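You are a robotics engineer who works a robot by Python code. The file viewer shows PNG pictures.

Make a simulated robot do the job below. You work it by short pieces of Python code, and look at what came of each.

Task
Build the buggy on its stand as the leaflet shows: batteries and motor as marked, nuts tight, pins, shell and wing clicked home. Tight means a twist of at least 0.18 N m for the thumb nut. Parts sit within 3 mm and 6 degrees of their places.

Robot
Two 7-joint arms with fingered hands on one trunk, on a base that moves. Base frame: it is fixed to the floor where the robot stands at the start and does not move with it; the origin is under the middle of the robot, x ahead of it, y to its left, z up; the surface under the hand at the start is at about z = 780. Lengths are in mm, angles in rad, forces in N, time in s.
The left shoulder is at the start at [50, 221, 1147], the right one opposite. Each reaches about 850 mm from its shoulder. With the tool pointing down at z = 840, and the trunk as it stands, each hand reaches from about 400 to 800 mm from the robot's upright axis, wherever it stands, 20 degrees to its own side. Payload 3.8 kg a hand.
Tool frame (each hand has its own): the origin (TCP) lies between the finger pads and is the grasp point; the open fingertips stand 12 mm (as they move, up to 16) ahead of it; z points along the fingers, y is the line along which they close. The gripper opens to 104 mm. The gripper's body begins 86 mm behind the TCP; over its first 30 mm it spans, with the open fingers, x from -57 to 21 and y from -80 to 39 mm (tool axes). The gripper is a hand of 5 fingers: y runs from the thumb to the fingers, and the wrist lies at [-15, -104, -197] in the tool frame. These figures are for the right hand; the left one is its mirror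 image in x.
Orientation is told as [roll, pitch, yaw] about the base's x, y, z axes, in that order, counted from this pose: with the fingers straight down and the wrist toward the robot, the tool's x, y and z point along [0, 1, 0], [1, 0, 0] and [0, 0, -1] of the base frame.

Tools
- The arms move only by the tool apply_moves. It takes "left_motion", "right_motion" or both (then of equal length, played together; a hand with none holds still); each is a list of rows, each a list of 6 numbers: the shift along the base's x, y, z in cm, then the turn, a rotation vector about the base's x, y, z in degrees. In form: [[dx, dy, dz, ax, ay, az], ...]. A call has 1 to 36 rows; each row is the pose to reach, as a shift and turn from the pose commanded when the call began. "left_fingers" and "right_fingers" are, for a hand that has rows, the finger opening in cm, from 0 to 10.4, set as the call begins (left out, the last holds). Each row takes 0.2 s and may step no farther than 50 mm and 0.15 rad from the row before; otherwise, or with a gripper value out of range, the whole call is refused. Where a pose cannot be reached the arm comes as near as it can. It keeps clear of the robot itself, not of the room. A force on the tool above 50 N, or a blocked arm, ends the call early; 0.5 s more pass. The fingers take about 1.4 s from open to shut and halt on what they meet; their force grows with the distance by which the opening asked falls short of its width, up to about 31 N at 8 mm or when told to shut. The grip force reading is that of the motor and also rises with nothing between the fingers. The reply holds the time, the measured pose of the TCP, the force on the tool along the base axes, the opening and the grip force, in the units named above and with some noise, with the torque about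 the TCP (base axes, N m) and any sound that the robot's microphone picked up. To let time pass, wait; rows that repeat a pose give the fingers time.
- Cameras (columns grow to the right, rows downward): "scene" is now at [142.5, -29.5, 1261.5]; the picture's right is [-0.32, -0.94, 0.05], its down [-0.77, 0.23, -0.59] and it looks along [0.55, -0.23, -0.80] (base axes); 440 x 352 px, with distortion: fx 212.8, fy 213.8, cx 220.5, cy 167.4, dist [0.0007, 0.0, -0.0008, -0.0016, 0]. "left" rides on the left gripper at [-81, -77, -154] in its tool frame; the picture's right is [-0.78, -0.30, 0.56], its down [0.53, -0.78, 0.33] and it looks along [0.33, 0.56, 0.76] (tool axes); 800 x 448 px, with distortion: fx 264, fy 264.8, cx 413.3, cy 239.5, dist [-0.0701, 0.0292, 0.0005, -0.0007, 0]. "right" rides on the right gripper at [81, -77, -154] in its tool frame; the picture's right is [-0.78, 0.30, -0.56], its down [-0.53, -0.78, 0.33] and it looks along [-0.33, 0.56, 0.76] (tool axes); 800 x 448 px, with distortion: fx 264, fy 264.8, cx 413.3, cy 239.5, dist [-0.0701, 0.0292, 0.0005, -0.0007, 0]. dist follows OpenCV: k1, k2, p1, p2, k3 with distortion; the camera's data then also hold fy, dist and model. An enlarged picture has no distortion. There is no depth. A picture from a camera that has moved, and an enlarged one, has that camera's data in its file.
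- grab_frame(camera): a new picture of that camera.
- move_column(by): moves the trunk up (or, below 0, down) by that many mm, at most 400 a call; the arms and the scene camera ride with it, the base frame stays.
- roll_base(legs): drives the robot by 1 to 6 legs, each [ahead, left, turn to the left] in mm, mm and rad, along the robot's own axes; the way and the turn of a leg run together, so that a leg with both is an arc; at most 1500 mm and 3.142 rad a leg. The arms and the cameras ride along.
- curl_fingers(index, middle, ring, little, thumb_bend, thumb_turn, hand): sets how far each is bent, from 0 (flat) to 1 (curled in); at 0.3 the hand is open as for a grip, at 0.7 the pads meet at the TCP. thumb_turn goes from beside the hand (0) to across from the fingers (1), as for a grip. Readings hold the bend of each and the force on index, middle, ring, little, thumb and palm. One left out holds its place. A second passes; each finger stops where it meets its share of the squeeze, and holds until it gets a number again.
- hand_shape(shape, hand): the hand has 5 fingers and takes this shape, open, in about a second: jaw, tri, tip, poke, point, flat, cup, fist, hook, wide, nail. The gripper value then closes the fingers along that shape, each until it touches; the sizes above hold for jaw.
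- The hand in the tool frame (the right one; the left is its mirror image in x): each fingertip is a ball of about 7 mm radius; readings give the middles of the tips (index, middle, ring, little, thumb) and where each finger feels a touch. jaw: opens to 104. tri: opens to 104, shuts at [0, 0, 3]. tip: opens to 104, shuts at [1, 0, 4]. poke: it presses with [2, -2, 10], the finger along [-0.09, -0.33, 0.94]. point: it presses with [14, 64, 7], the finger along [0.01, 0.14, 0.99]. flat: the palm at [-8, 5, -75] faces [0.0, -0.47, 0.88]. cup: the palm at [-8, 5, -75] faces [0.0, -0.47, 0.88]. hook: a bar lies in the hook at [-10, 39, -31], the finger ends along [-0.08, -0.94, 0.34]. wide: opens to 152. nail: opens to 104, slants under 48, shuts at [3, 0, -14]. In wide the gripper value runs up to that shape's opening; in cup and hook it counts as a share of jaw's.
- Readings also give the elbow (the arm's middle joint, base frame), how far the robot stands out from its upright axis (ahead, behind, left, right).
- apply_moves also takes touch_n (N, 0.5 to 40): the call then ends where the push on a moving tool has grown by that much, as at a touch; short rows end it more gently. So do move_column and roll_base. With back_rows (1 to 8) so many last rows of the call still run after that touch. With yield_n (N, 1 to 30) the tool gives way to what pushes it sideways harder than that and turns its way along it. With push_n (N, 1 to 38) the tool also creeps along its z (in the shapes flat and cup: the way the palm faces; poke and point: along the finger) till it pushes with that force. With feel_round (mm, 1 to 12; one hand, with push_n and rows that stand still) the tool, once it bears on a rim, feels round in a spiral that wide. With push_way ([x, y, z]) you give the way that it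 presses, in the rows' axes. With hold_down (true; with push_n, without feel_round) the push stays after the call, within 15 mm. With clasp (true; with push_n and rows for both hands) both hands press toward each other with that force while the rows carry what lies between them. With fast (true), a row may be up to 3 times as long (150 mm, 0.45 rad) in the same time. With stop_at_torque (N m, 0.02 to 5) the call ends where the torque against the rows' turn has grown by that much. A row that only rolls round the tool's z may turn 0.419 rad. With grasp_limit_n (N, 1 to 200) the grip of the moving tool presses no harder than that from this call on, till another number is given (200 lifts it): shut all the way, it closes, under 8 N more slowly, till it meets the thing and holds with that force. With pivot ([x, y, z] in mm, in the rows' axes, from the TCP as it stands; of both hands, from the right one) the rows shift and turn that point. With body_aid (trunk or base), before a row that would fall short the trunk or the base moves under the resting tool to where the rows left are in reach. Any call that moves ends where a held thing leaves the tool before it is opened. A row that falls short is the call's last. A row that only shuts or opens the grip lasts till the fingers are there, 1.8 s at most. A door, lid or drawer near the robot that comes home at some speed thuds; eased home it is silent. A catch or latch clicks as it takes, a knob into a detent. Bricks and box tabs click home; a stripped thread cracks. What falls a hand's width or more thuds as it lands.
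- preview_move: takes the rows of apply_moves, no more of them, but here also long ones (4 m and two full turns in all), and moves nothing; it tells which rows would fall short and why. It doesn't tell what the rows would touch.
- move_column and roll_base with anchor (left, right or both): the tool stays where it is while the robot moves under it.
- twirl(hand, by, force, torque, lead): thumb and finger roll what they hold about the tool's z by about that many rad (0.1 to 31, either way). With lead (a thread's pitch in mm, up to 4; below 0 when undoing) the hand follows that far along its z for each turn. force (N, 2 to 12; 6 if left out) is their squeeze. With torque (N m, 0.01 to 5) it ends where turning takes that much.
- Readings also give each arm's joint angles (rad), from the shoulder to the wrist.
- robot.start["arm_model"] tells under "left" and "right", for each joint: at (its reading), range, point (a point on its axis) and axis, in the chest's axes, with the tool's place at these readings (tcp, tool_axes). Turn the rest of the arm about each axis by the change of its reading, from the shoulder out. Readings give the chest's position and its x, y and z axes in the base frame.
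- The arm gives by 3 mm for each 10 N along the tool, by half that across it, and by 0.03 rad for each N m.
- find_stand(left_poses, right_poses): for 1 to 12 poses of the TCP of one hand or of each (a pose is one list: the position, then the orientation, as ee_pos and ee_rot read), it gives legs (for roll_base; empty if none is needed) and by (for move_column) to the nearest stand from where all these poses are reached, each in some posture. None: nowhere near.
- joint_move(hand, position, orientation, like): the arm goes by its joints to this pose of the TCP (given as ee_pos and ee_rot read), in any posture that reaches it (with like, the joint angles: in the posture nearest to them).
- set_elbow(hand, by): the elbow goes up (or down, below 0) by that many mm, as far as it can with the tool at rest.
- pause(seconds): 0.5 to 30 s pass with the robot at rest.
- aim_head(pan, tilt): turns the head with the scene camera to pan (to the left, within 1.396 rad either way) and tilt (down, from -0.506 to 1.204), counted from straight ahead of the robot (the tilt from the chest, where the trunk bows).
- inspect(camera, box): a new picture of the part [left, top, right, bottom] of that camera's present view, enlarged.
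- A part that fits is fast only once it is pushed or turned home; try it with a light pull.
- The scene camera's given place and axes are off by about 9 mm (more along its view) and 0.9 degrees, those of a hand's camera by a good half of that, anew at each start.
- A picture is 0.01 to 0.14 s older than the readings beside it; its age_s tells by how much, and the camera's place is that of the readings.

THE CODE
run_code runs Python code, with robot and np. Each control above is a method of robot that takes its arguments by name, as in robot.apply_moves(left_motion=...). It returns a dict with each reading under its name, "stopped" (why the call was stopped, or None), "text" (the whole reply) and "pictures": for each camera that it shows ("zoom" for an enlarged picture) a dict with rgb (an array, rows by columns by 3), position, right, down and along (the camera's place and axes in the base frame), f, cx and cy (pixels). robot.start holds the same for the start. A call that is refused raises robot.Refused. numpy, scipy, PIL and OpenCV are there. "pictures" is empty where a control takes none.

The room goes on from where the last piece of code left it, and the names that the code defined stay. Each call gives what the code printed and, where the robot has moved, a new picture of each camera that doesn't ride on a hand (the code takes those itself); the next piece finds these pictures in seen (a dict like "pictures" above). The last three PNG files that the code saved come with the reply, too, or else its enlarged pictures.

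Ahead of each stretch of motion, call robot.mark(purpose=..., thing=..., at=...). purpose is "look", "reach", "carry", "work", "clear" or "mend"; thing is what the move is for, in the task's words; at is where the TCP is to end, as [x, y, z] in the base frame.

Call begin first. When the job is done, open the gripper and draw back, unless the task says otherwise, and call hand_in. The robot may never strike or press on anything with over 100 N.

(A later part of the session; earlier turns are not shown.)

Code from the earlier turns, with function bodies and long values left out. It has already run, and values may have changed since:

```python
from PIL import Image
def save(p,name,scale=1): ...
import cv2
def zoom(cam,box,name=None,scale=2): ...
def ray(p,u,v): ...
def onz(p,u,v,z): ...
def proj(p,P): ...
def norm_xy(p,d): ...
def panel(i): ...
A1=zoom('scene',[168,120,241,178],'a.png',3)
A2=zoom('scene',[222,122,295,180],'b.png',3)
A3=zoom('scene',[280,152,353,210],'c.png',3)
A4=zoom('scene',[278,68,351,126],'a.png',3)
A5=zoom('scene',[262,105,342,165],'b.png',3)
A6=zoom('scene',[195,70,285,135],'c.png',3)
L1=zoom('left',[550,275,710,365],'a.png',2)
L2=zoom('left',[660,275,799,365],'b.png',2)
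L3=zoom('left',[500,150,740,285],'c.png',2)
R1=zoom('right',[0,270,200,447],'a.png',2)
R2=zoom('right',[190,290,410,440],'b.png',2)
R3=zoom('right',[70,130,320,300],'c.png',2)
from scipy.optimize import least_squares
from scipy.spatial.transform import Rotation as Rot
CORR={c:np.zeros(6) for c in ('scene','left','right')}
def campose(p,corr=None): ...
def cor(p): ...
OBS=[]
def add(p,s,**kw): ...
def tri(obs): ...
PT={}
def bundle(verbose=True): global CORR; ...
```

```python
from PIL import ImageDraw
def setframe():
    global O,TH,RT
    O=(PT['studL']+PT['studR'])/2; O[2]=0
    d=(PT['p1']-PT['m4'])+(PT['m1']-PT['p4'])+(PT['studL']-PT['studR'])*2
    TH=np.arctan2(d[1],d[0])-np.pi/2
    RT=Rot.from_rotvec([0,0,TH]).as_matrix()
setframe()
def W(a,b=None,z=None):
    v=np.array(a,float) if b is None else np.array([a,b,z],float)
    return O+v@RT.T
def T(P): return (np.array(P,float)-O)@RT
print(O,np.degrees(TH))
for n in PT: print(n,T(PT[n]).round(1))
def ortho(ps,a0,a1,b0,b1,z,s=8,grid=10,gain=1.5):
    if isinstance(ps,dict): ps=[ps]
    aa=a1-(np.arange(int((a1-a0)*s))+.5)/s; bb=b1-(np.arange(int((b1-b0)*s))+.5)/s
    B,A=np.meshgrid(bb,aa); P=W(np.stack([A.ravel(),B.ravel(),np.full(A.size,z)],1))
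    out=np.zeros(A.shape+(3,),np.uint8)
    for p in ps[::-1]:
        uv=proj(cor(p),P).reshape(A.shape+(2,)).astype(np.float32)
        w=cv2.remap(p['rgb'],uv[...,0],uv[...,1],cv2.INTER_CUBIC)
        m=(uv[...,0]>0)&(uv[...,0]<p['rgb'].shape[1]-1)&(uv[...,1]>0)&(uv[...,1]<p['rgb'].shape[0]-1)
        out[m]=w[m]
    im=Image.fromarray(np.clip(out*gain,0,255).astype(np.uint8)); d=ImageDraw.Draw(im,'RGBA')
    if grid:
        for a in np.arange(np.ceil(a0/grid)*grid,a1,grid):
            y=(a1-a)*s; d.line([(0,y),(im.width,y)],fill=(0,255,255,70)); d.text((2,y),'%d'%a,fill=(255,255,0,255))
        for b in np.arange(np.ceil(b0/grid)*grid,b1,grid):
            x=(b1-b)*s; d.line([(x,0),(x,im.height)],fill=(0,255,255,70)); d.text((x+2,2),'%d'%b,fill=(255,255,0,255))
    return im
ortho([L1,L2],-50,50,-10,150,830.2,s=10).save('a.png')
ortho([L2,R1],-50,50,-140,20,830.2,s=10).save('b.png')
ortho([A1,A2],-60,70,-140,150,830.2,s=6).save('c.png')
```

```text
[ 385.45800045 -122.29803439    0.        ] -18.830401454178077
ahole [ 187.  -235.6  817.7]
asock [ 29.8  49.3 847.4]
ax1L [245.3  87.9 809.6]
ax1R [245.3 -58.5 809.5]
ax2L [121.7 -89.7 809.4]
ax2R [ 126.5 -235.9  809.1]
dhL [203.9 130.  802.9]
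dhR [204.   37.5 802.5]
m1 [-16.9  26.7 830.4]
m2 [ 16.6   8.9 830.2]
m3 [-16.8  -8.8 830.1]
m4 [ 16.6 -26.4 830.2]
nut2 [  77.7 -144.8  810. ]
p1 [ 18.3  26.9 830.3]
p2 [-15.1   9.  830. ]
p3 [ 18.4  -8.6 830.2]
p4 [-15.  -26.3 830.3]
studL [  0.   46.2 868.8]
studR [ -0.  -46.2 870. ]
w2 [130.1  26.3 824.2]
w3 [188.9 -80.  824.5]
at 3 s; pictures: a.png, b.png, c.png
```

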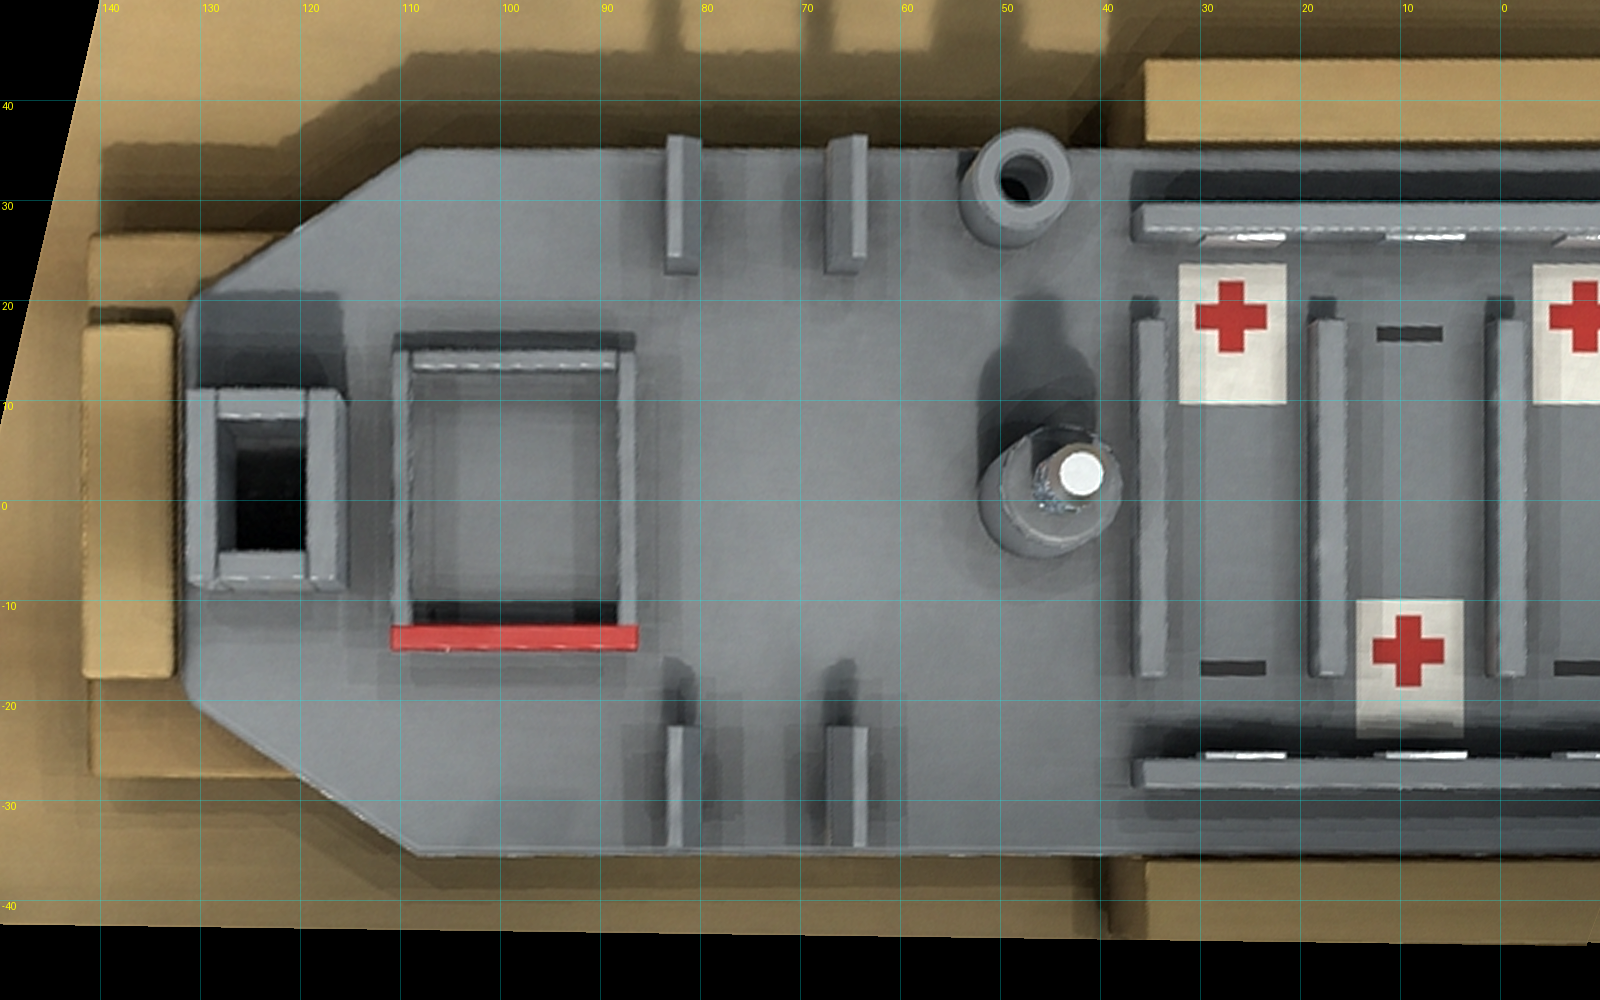

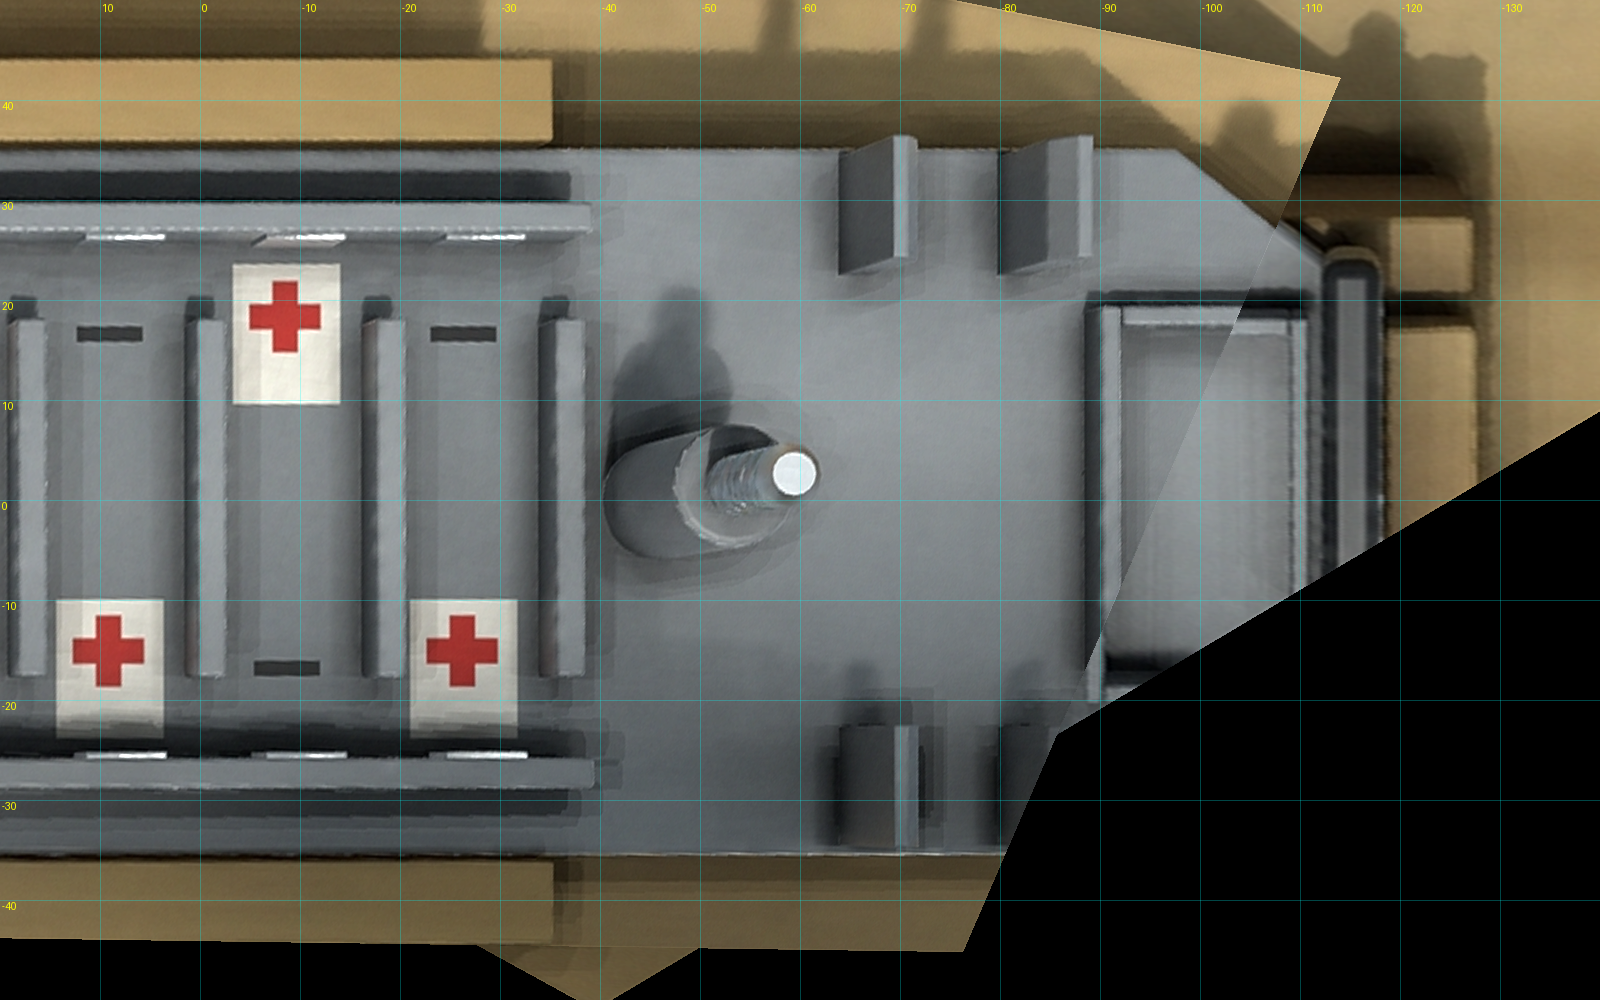

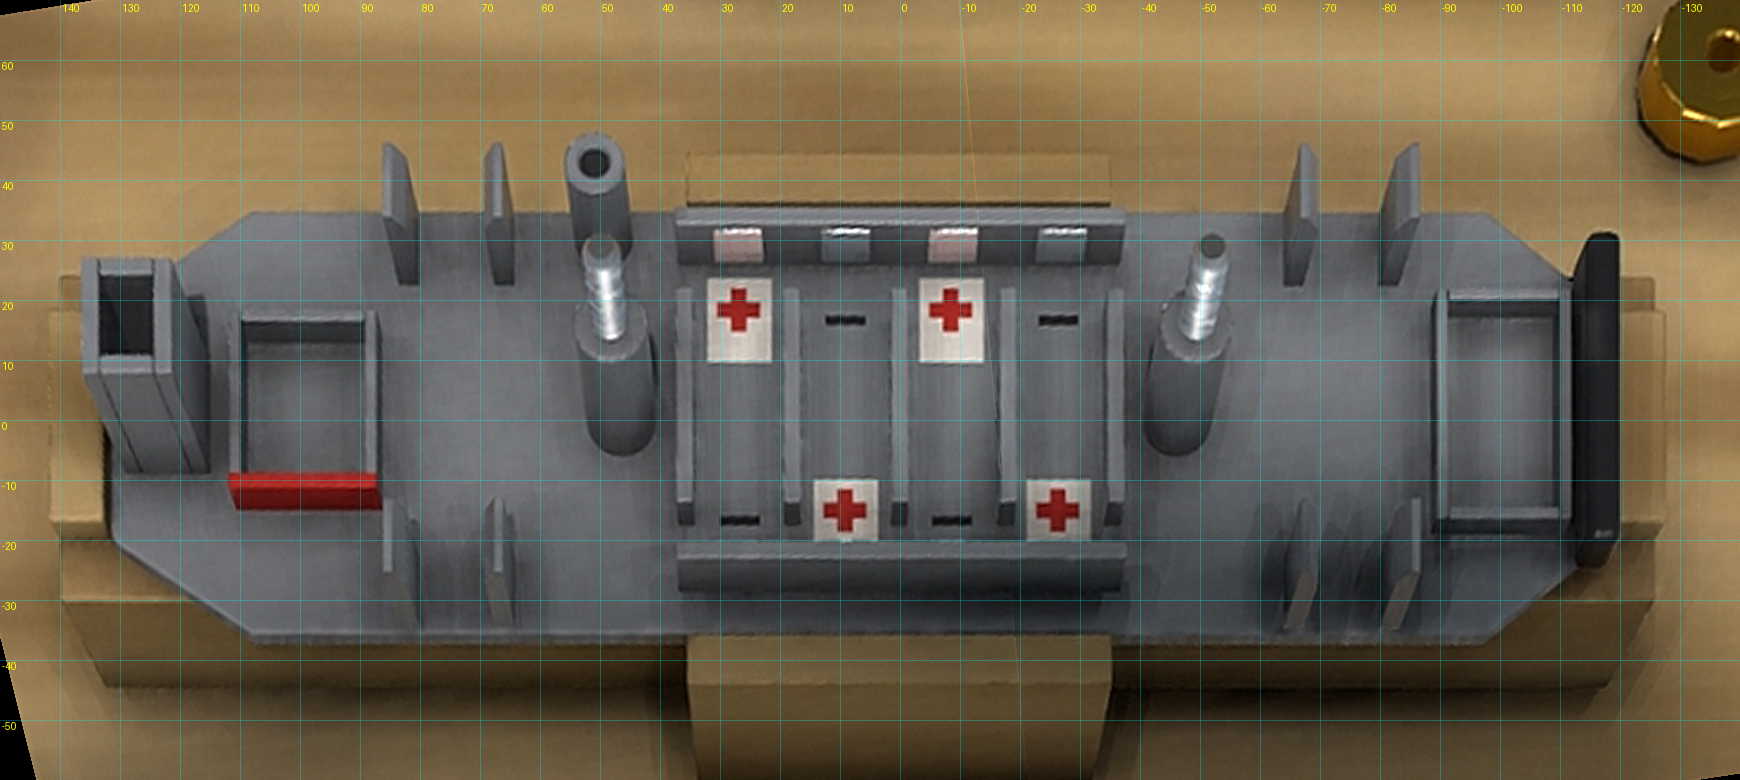

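```python
A7=zoom('scene',[105,140,178,198]); A7['cam']='scene'
A8=zoom('scene',[122,92,202,156]); A8['cam']='scene'
A9=zoom('scene',[135,62,215,126]); A9['cam']='scene'
L4=zoom('left',[460,345,600,425]); L4['cam']='left'
L5=zoom('left',[430,240,630,355]); L5['cam']='left'
L6=zoom('left',[440,205,580,285]); L6['cam']='left'
R4=zoom('right',[30,50,190,140]); R4['cam']='right'
R5=zoom('right',[210,400,340,447]); R5['cam']='right'
save(A7,'a.png',3); save(L4,'b.png',2); save(L5,'c.png',2)
```

```text
at 3 s; pictures: a.png, b.png, c.png
```

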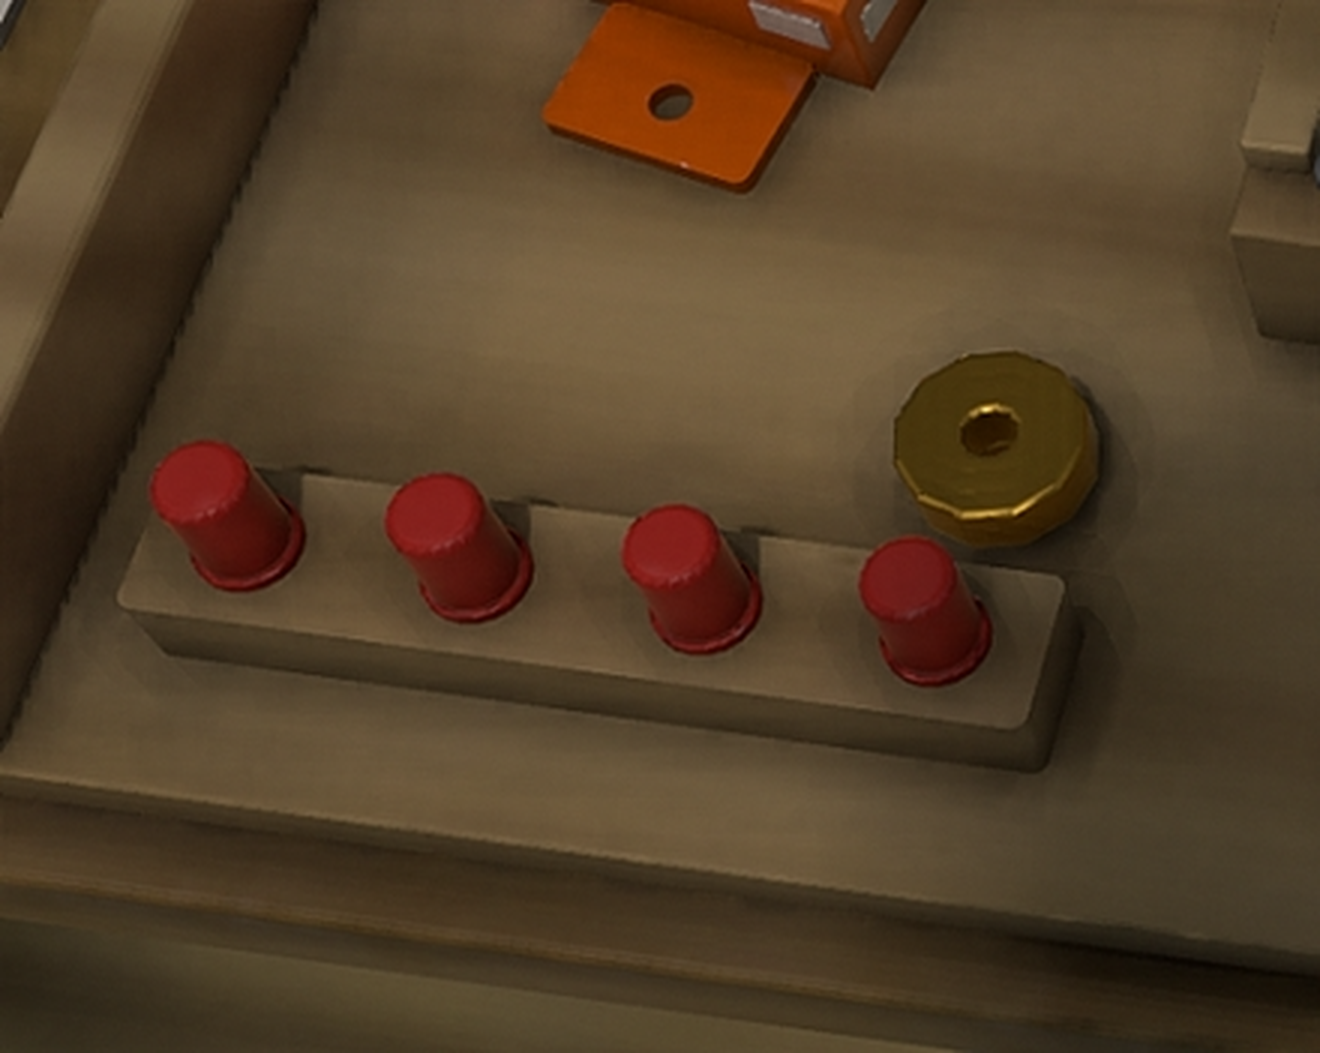

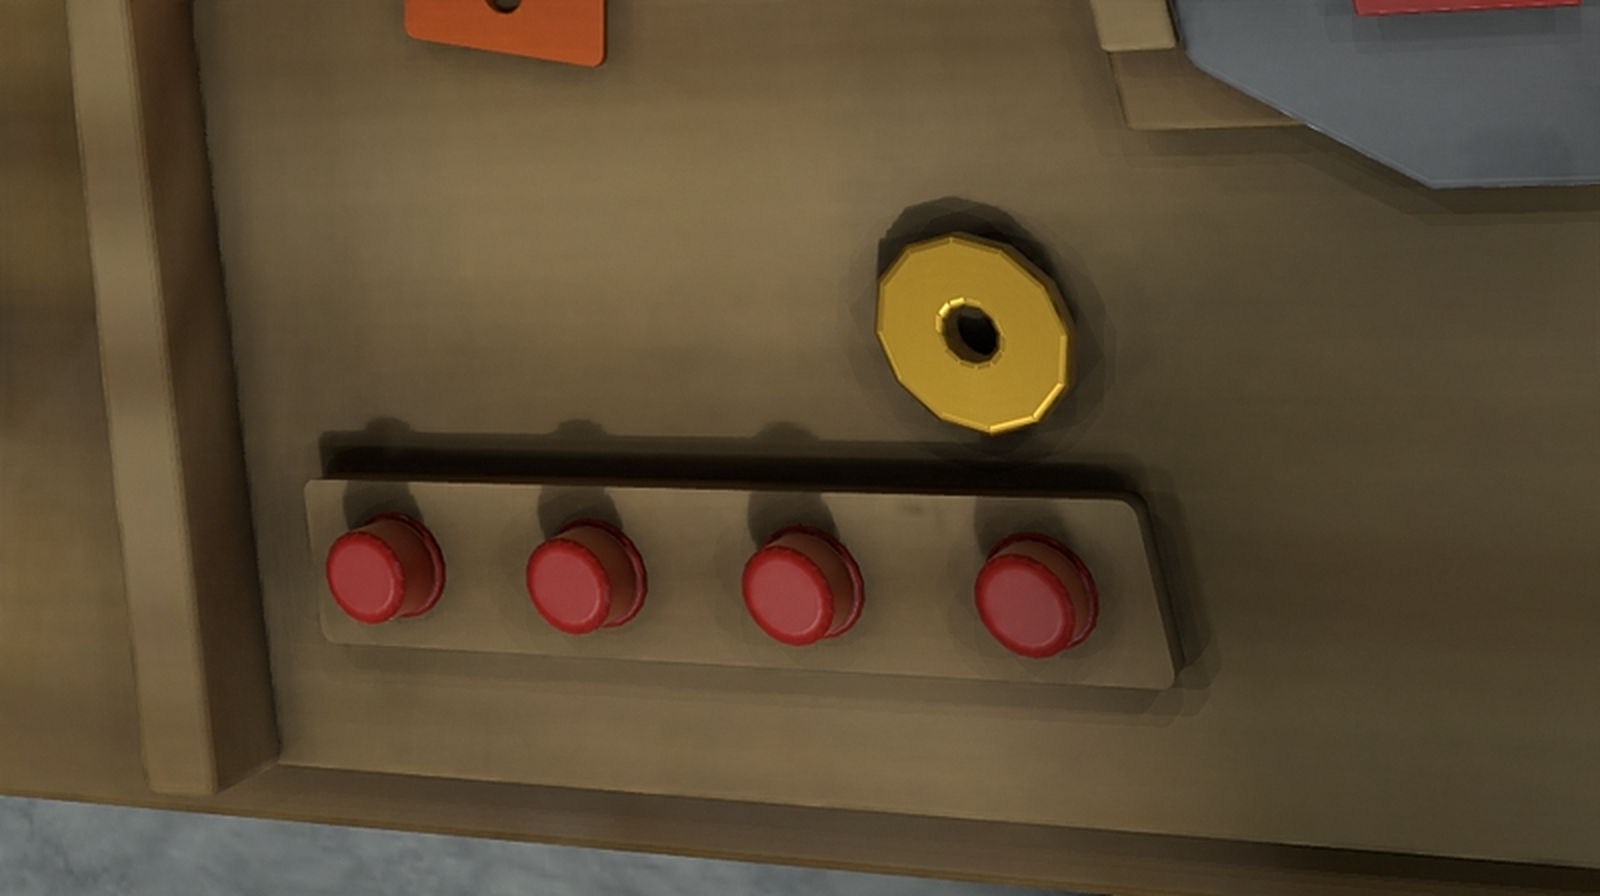

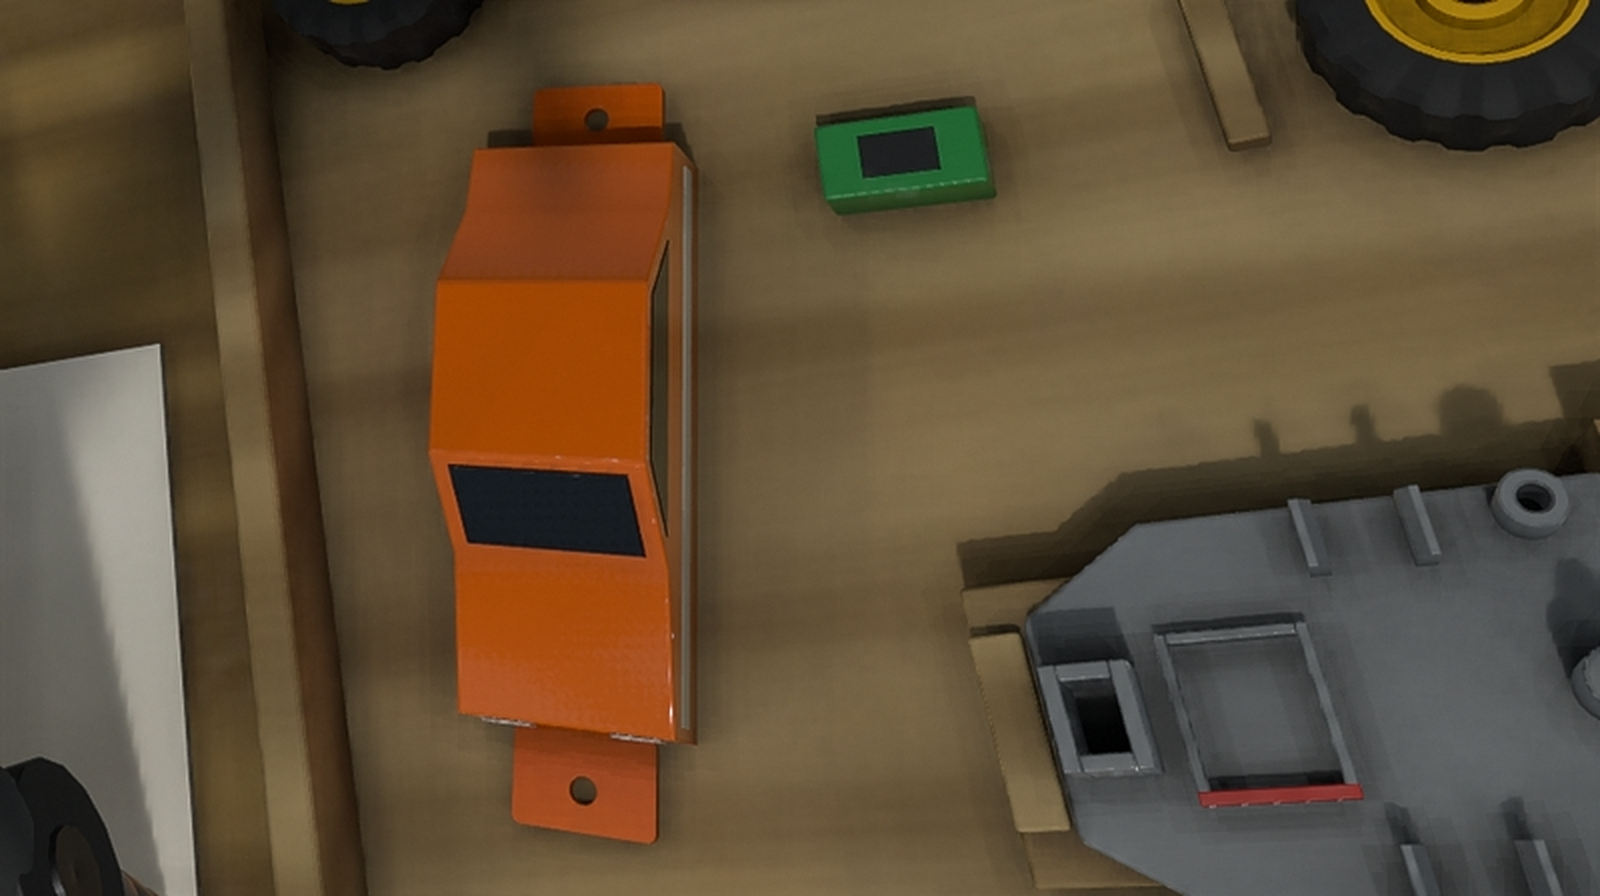

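```python
add(A7,3,pin1=(200,479),pin2=(434,513),pin3=(671,544),pin4=(908,576),nut1=(990,430),shF=(671,102))
add(L4,2,pin1=(364,576),pin2=(568,585),pin3=(788,596),pin4=(1025,605),nut1=(970,333))
add(L5,2,shF=(582,790),shR=(596,118),rc1=(857,134),rc2=(935,127),rc3=(941,169),rc4=(863,177),asock=(1533,497))
add(R3,2,shR=(235,42),rc1=(296,255),rc2=(343,314),rc3=(283,329),rc4=(233,266))
add(A4,3,ahole=(828,712),wg1=(196,247),wg2=(425,273),wg3=(452,680),wg4=(209,655),mo1=(455,672),mo2=(573,658),mo3=(601,714),mo4=(492,726))
add(R2,2,wg2=(1094,62),wg3=(812,350),wg4=(690,239),mo1=(980,236),mo2=(1046,268),mo3=(1017,323),mo4=(955,292))
bundle(); setframe()
print(O,np.degrees(TH))
for n in PT: print(n,T(PT[n]).round(1))
ortho([A3],-110,-10,-250,-120,807,s=10).save('a.png')
ortho([R2],90,260,-280,-100,815,s=7).save('b.png')
ortho([L3,L5,L6],90,270,-110,290,803,s=4.5).save('c.png')
```

```text
rms mm 0.162
scene [ 9.7  3.7 -7.4] [ 0.21  0.05 -0.29]
left [ 1.8 -1.7 -4.7] [ 0.5  -0.15  0.15]
right [-4.8 -5.1  0.7] [-0.48 -0.11 -0.11]
big right w3 [ 0.41 -0.48]
big scene mo1 [-0.6  -0.21]
big scene mo2 [-0.75 -0.24]
big right mo1 [0.34 0.55]
big right mo2 [0.45 0.68]
[ 385.30019013 -122.17040828    0.        ] -18.860984382984057
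ahole [ 187.6 -236.1  815.8]
asock [ 29.9  49.3 847.4]
ax1L [245.8  88.2 808.5]
ax1R [246.  -58.5 808.1]
ax2L [121.8 -89.7 808.6]
ax2R [ 126.6 -236.2  808.2]
dhL [204.3 130.3 801.9]
dhR [204.4  37.8 801.6]
m1 [-16.9  26.7 830.5]
m2 [ 16.7   8.9 830.1]
m3 [-16.7  -8.8 830. ]
m4 [ 16.6 -26.4 830.1]
nut2 [  77.6 -144.8  809.5]
p1 [ 18.4  26.9 830.2]
p2 [-15.   9. 830.]
p3 [ 18.4  -8.5 830.1]
p4 [-15.  -26.3 830.2]
studL [  0.   46.1 869.1]
studR [ -0.  -46.1 870.3]
w2 [130.2  26.4 823.7]
w3 [189.3 -80.  823.5]
mo1 [ 193.4 -180.1  809.2]
mo2 [ 199.5 -199.   809.3]
mo3 [ 184.7 -201.6  812.5]
mo4 [ 179.4 -184.4  812.3]
nut1 [-53.1 169.3 811.3]
pin1 [-83.9 255.5 830.5]
pin2 [-83.9 226.2 830. ]
pin3 [-84.  196.4 830.3]
pin4 [-83.8 167.  830. ]
rc1 [128.1 140.6 813.1]
rc2 [126.2 125.  812.9]
rc3 [116.6 126.1 812.9]
rc4 [118.3 141.7 813.7]
shF [ -4.6 229.7 802. ]
shR [150.2 198.9 801.2]
wg2 [ 229.9 -162.   852.8]
wg3 [ 143.1 -161.   855.1]
wg4 [ 141.8 -126.4  855.5]
at 3 s; pictures: a.png, b.png, c.png
```

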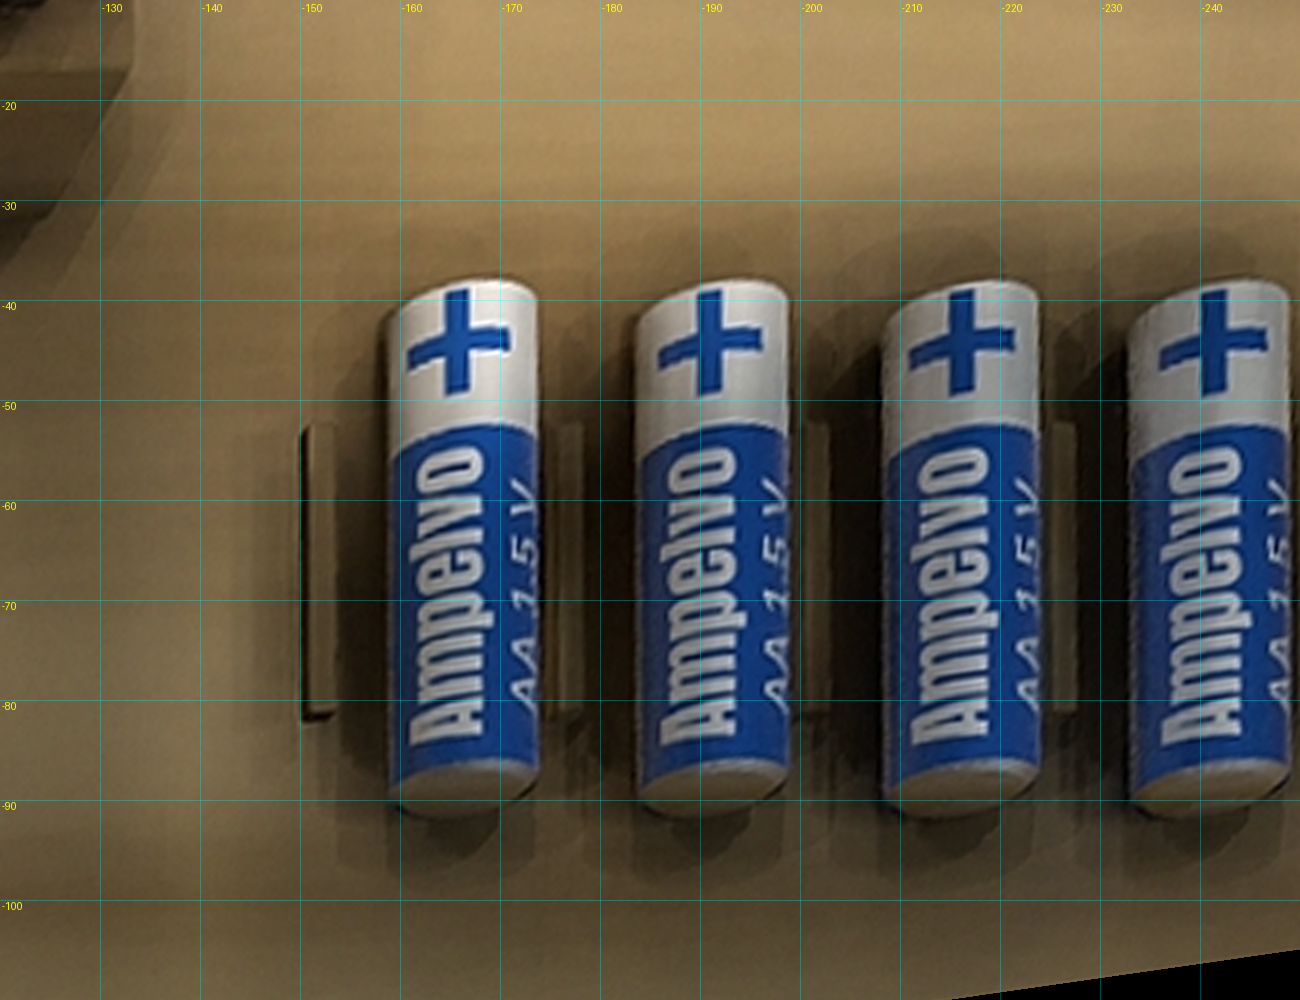

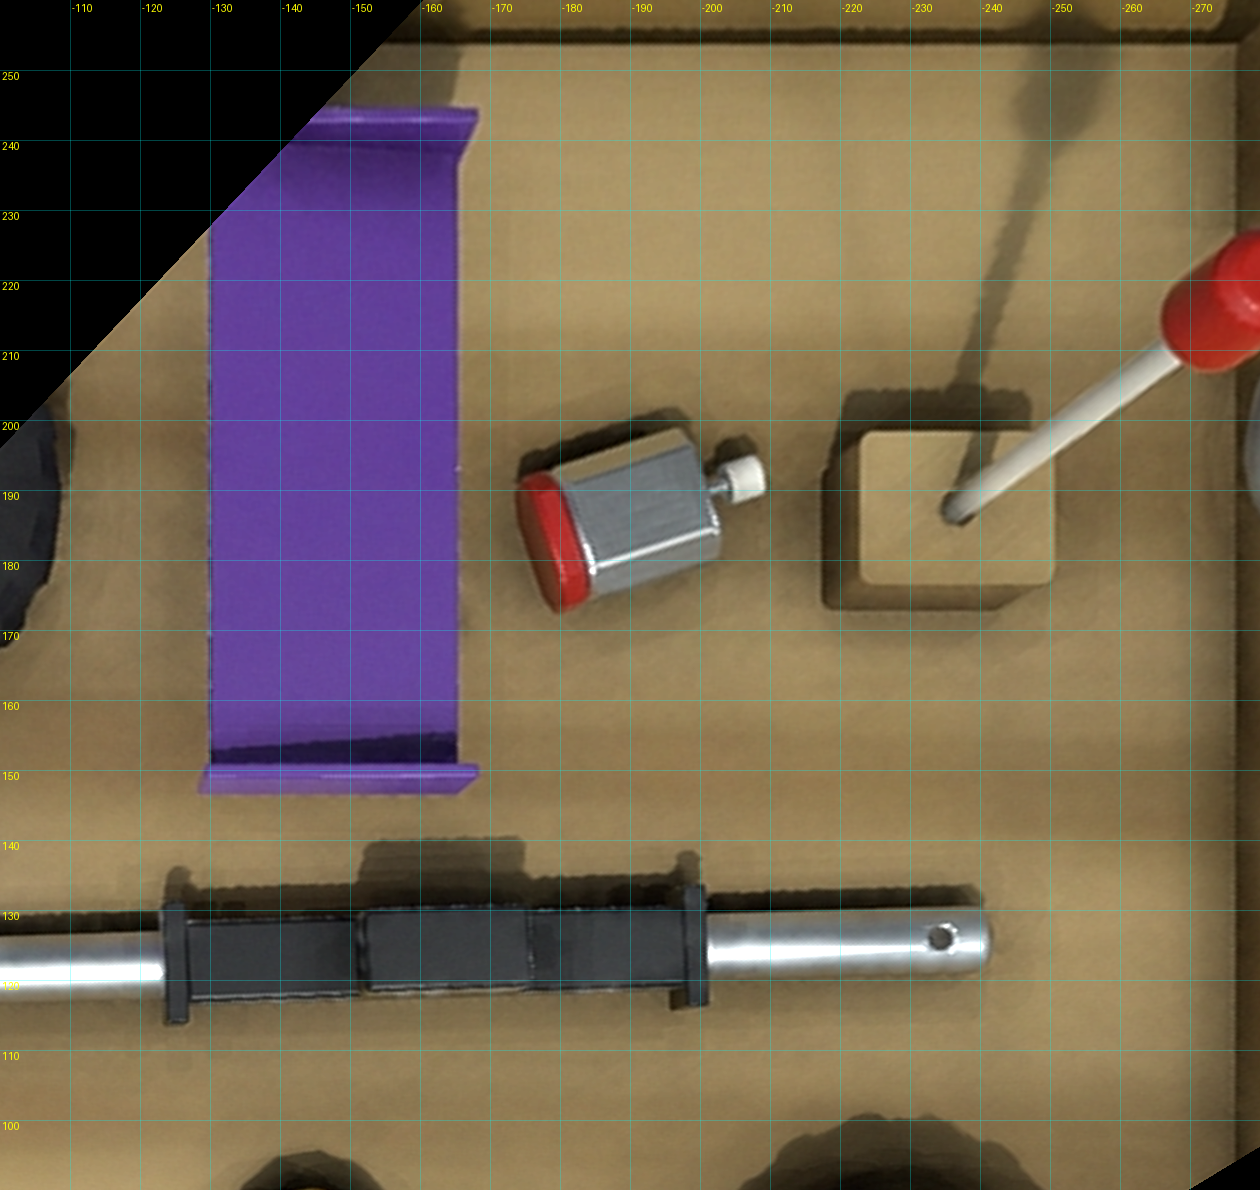

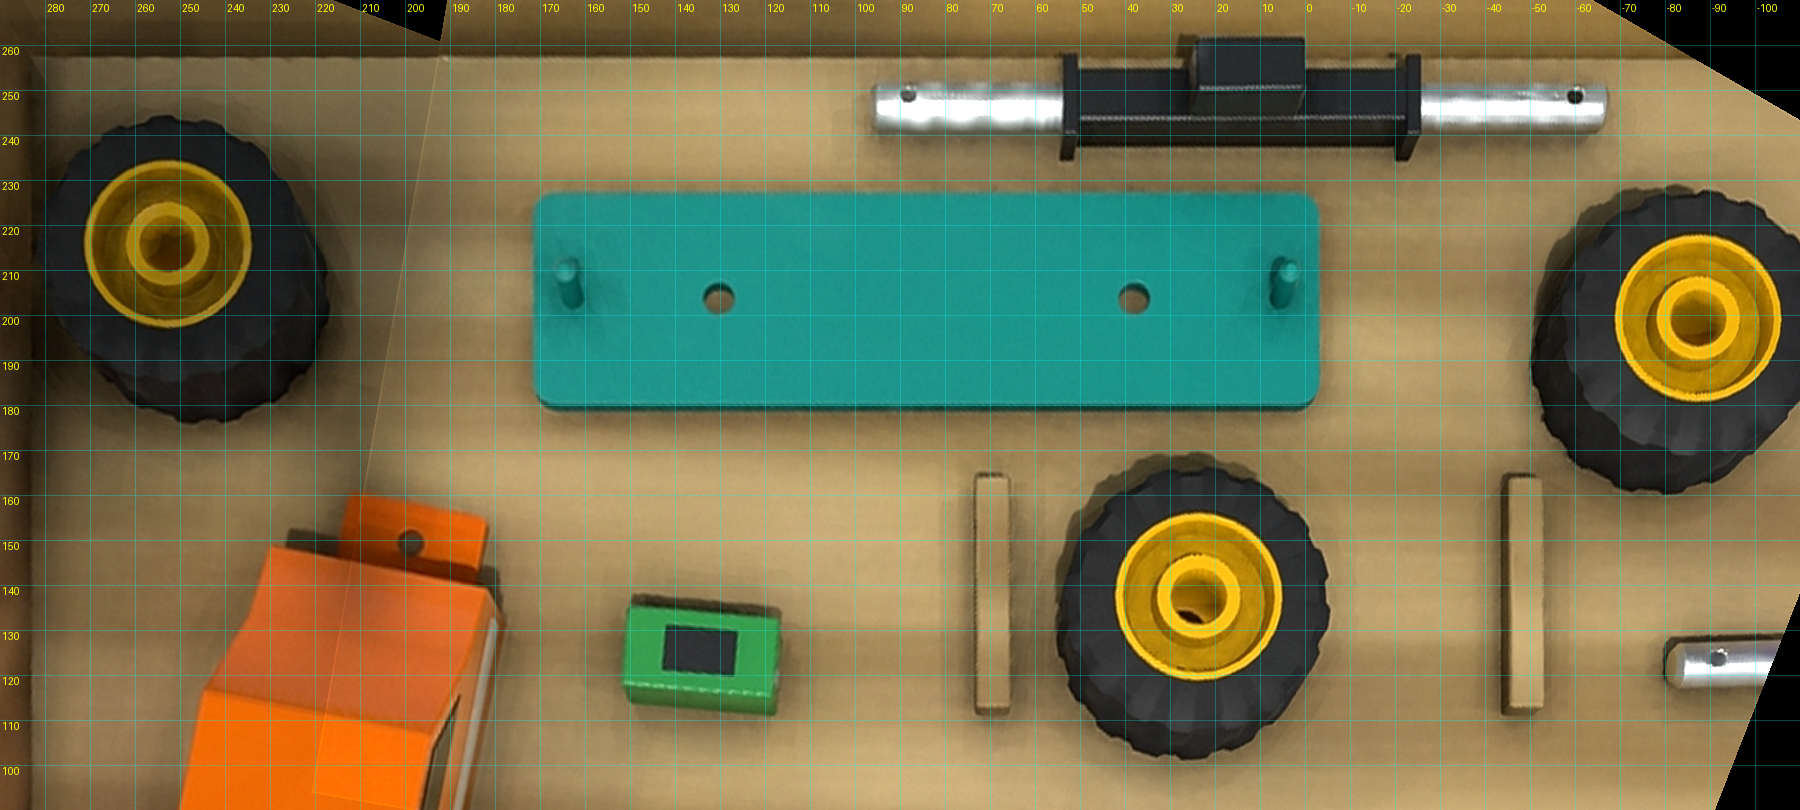

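```python
AM=robot.start['arm_model']
R0=np.array([[0,1,0],[1,0,0],[0,0,-1]],float).T
def Rz(d): return Rot.from_rotvec([0,0,np.radians(d)]).as_matrix()
def Ry(d): return Rot.from_rotvec([0,np.radians(d),0]).as_matrix()
def Rx(d): return Rot.from_rotvec([np.radians(d),0,0]).as_matrix()
def rpy2R(r): return Rot.from_euler('xyz',r).as_matrix()@R0
def R2rpy(Rm): return Rot.from_matrix(Rm@R0.T).as_euler('xyz')
def TR(yaw,tx=0,ty=0):
    # tool orientation: bench yaw, then tilts about the tool's own x and y
    return RT@Rz(yaw)@R0@Rx(tx)@Ry(ty)
def rodr(w,t):
    K=np.array([[0,-w[2],w[1]],[w[2],0,-w[0]],[-w[1],w[0],0]]); return np.eye(3)+np.sin(t)*K+(1-np.cos(t))*K@K
def fk(h,q,chest,full=False):
    m=AM[h]; Rm=chest[1].copy(); t=chest[0].copy(); pts=[]; ax=[]
    for i in range(7):
        w=np.array(m['axis'][i]); w=w/np.linalg.norm(w); p=np.array(m['point'][i])
        pts.append(Rm@p+t); ax.append(Rm@w)
        Ri=rodr(w,q[i]-m['at'][i]); t=t+Rm@(p-Ri@p); Rm=Rm@Ri
    P=Rm@np.array(m['tcp'])+t; Q=Rm@np.array(m['tool_axes']).T
    return (P,Q,np.array(pts),np.array(ax)) if full else (P,Q)
def chest_of(r): return np.array(r['chest position'],float),np.array(r['chest axes'],float).T
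ch=chest_of(robot.start)
for h in ('left','right'):
    P,Q=fk(h,robot.start[h+'_joint angles'],ch); print(P.round(1),R2rpy(Q).round(3))
def ik(h,P,Q,chest,q0,it=60,center=0.02):
    lim=np.array(AM[h]['range']); mid=lim.mean(1); hw=(lim[:,1]-lim[:,0])/2; q=np.array(q0,float)
    for k in range(it):
        p,Rm,pts,ax=fk(h,q,chest,True)
        e=np.r_[(P-p)/300,Rot.from_matrix(Q@Rm.T).as_rotvec()]
        J=np.r_[np.cross(ax,p-pts).T/300,ax.T]
        Jp=J.T@np.linalg.inv(J@J.T+1e-3*np.eye(6))
        g=-((q-mid)/hw)**7*center*10
        dq=Jp@e+(np.eye(7)-Jp@J)@g*(k<it-8)
        n=np.abs(dq).max(); q=np.clip(q+dq*min(1,0.3/max(n,1e-9)),lim[:,0],lim[:,1])
    p,Rm,pts,ax=fk(h,q,chest,True)
    err=np.linalg.norm(P-p)+300*np.linalg.norm(Rot.from_matrix(Q@Rm.T).as_rotvec())
    return q,err,np.minimum(q-lim[:,0],lim[:,1]-q).min(),pts[3]
def chest_at(dx,dy,turn,dz=0):
    return Rz(turn)@ch[0]+np.array([dx,dy,dz]),Rz(turn)@ch[1]
np.set_printoptions(suppress=True,linewidth=160)
for nm,c in dict(now=ch,sq=chest_at(-60*0.946,60*.323,-18.9),squp=chest_at(-60*0.946,60*.323,-18.9,80)).items():
  for pos in ([-64,-200,812],[0,0,840]):
    q=robot.start['right_joint angles']; out=[]
    for yaw in (30,0,-30,-60,-90):
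        q,e,m,el=ik('right',W(pos),TR(yaw),c,q); out.append('%d:%s'%(yaw,'%.2f'%m if e<2 else 'X'))
    q=robot.start['right_joint angles']
    for yaw in (60,90,120,150,180,210):
        q,e,m,el=ik('right',W(pos),TR(yaw),c,q); out.append('%d:%s'%(yaw,'%.2f'%m if e<2 else 'X'))
        if yaw==180: qq=q; ee=el
    print(nm,pos,out,qq.round(2),ee.round())
```

```text
[ 465.    57.2 1130. ] [ 0.     0.002 -0.   ]
[ 512.9 -336.2 1069. ] [ 0.001 -0.001  0.   ]
now [-64, -200, 812] ['30:X', '0:X', '-30:X', '-60:X', '-90:X', '60:X', '90:0.15', '120:0.29', '150:0.37', '180:0.32', '210:0.22'] [ 0.7   1.37 -0.94  2.12  1.78 -1.69 -2.11] [ 108. -502. 1088.]
now [0, 0, 840] ['30:0.06', '0:0.05', '-30:X', '-60:X', '-90:X', '60:0.14', '90:0.05', '120:0.20', '150:0.09', '180:X', '210:X'] [-1.14  2.57  0.87  1.67 -0.7   1.29  1.02] [ 301. -361. 1204.]
sq [-64, -200, 812] ['30:0.19', '0:0.12', '-30:0.14', '-60:0.02', '-90:X', '60:0.36', '90:0.19', '120:0.08', '150:0.01', '180:X', '210:X'] [-1.15  2.57  0.79  1.59  2.31 -1.43 -2.48] [ 111. -421. 1198.]
sq [0, 0, 840] ['30:X', '0:X', '-30:X', '-60:X', '-90:X', '60:X', '90:X', '120:X', '150:X', '180:X', '210:X'] [-1.15  2.57  1.09  1.25  2.39 -1.53 -2.27] [ 114. -417. 1206.]
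squp [-64, -200, 812] ['30:0.11', '0:0.02', '-30:X', '-60:X', '-90:X', '60:0.12', '90:0.08', '120:X', '150:X', '180:X', '210:X'] [-1.15  2.57  0.67  1.47 -0.79  1.27  0.56] [ 110. -423. 1275.]
squp [0, 0, 840] ['30:X', '0:X', '-30:X', '-60:X', '-90:X', '60:X', '90:X', '120:X', '150:X', '180:X', '210:X'] [-1.15  2.57  0.96  1.23 -0.73  1.38  0.79] [ 113. -419. 1282.]
at 3 s; pictures: none, as the robot has not moved
```

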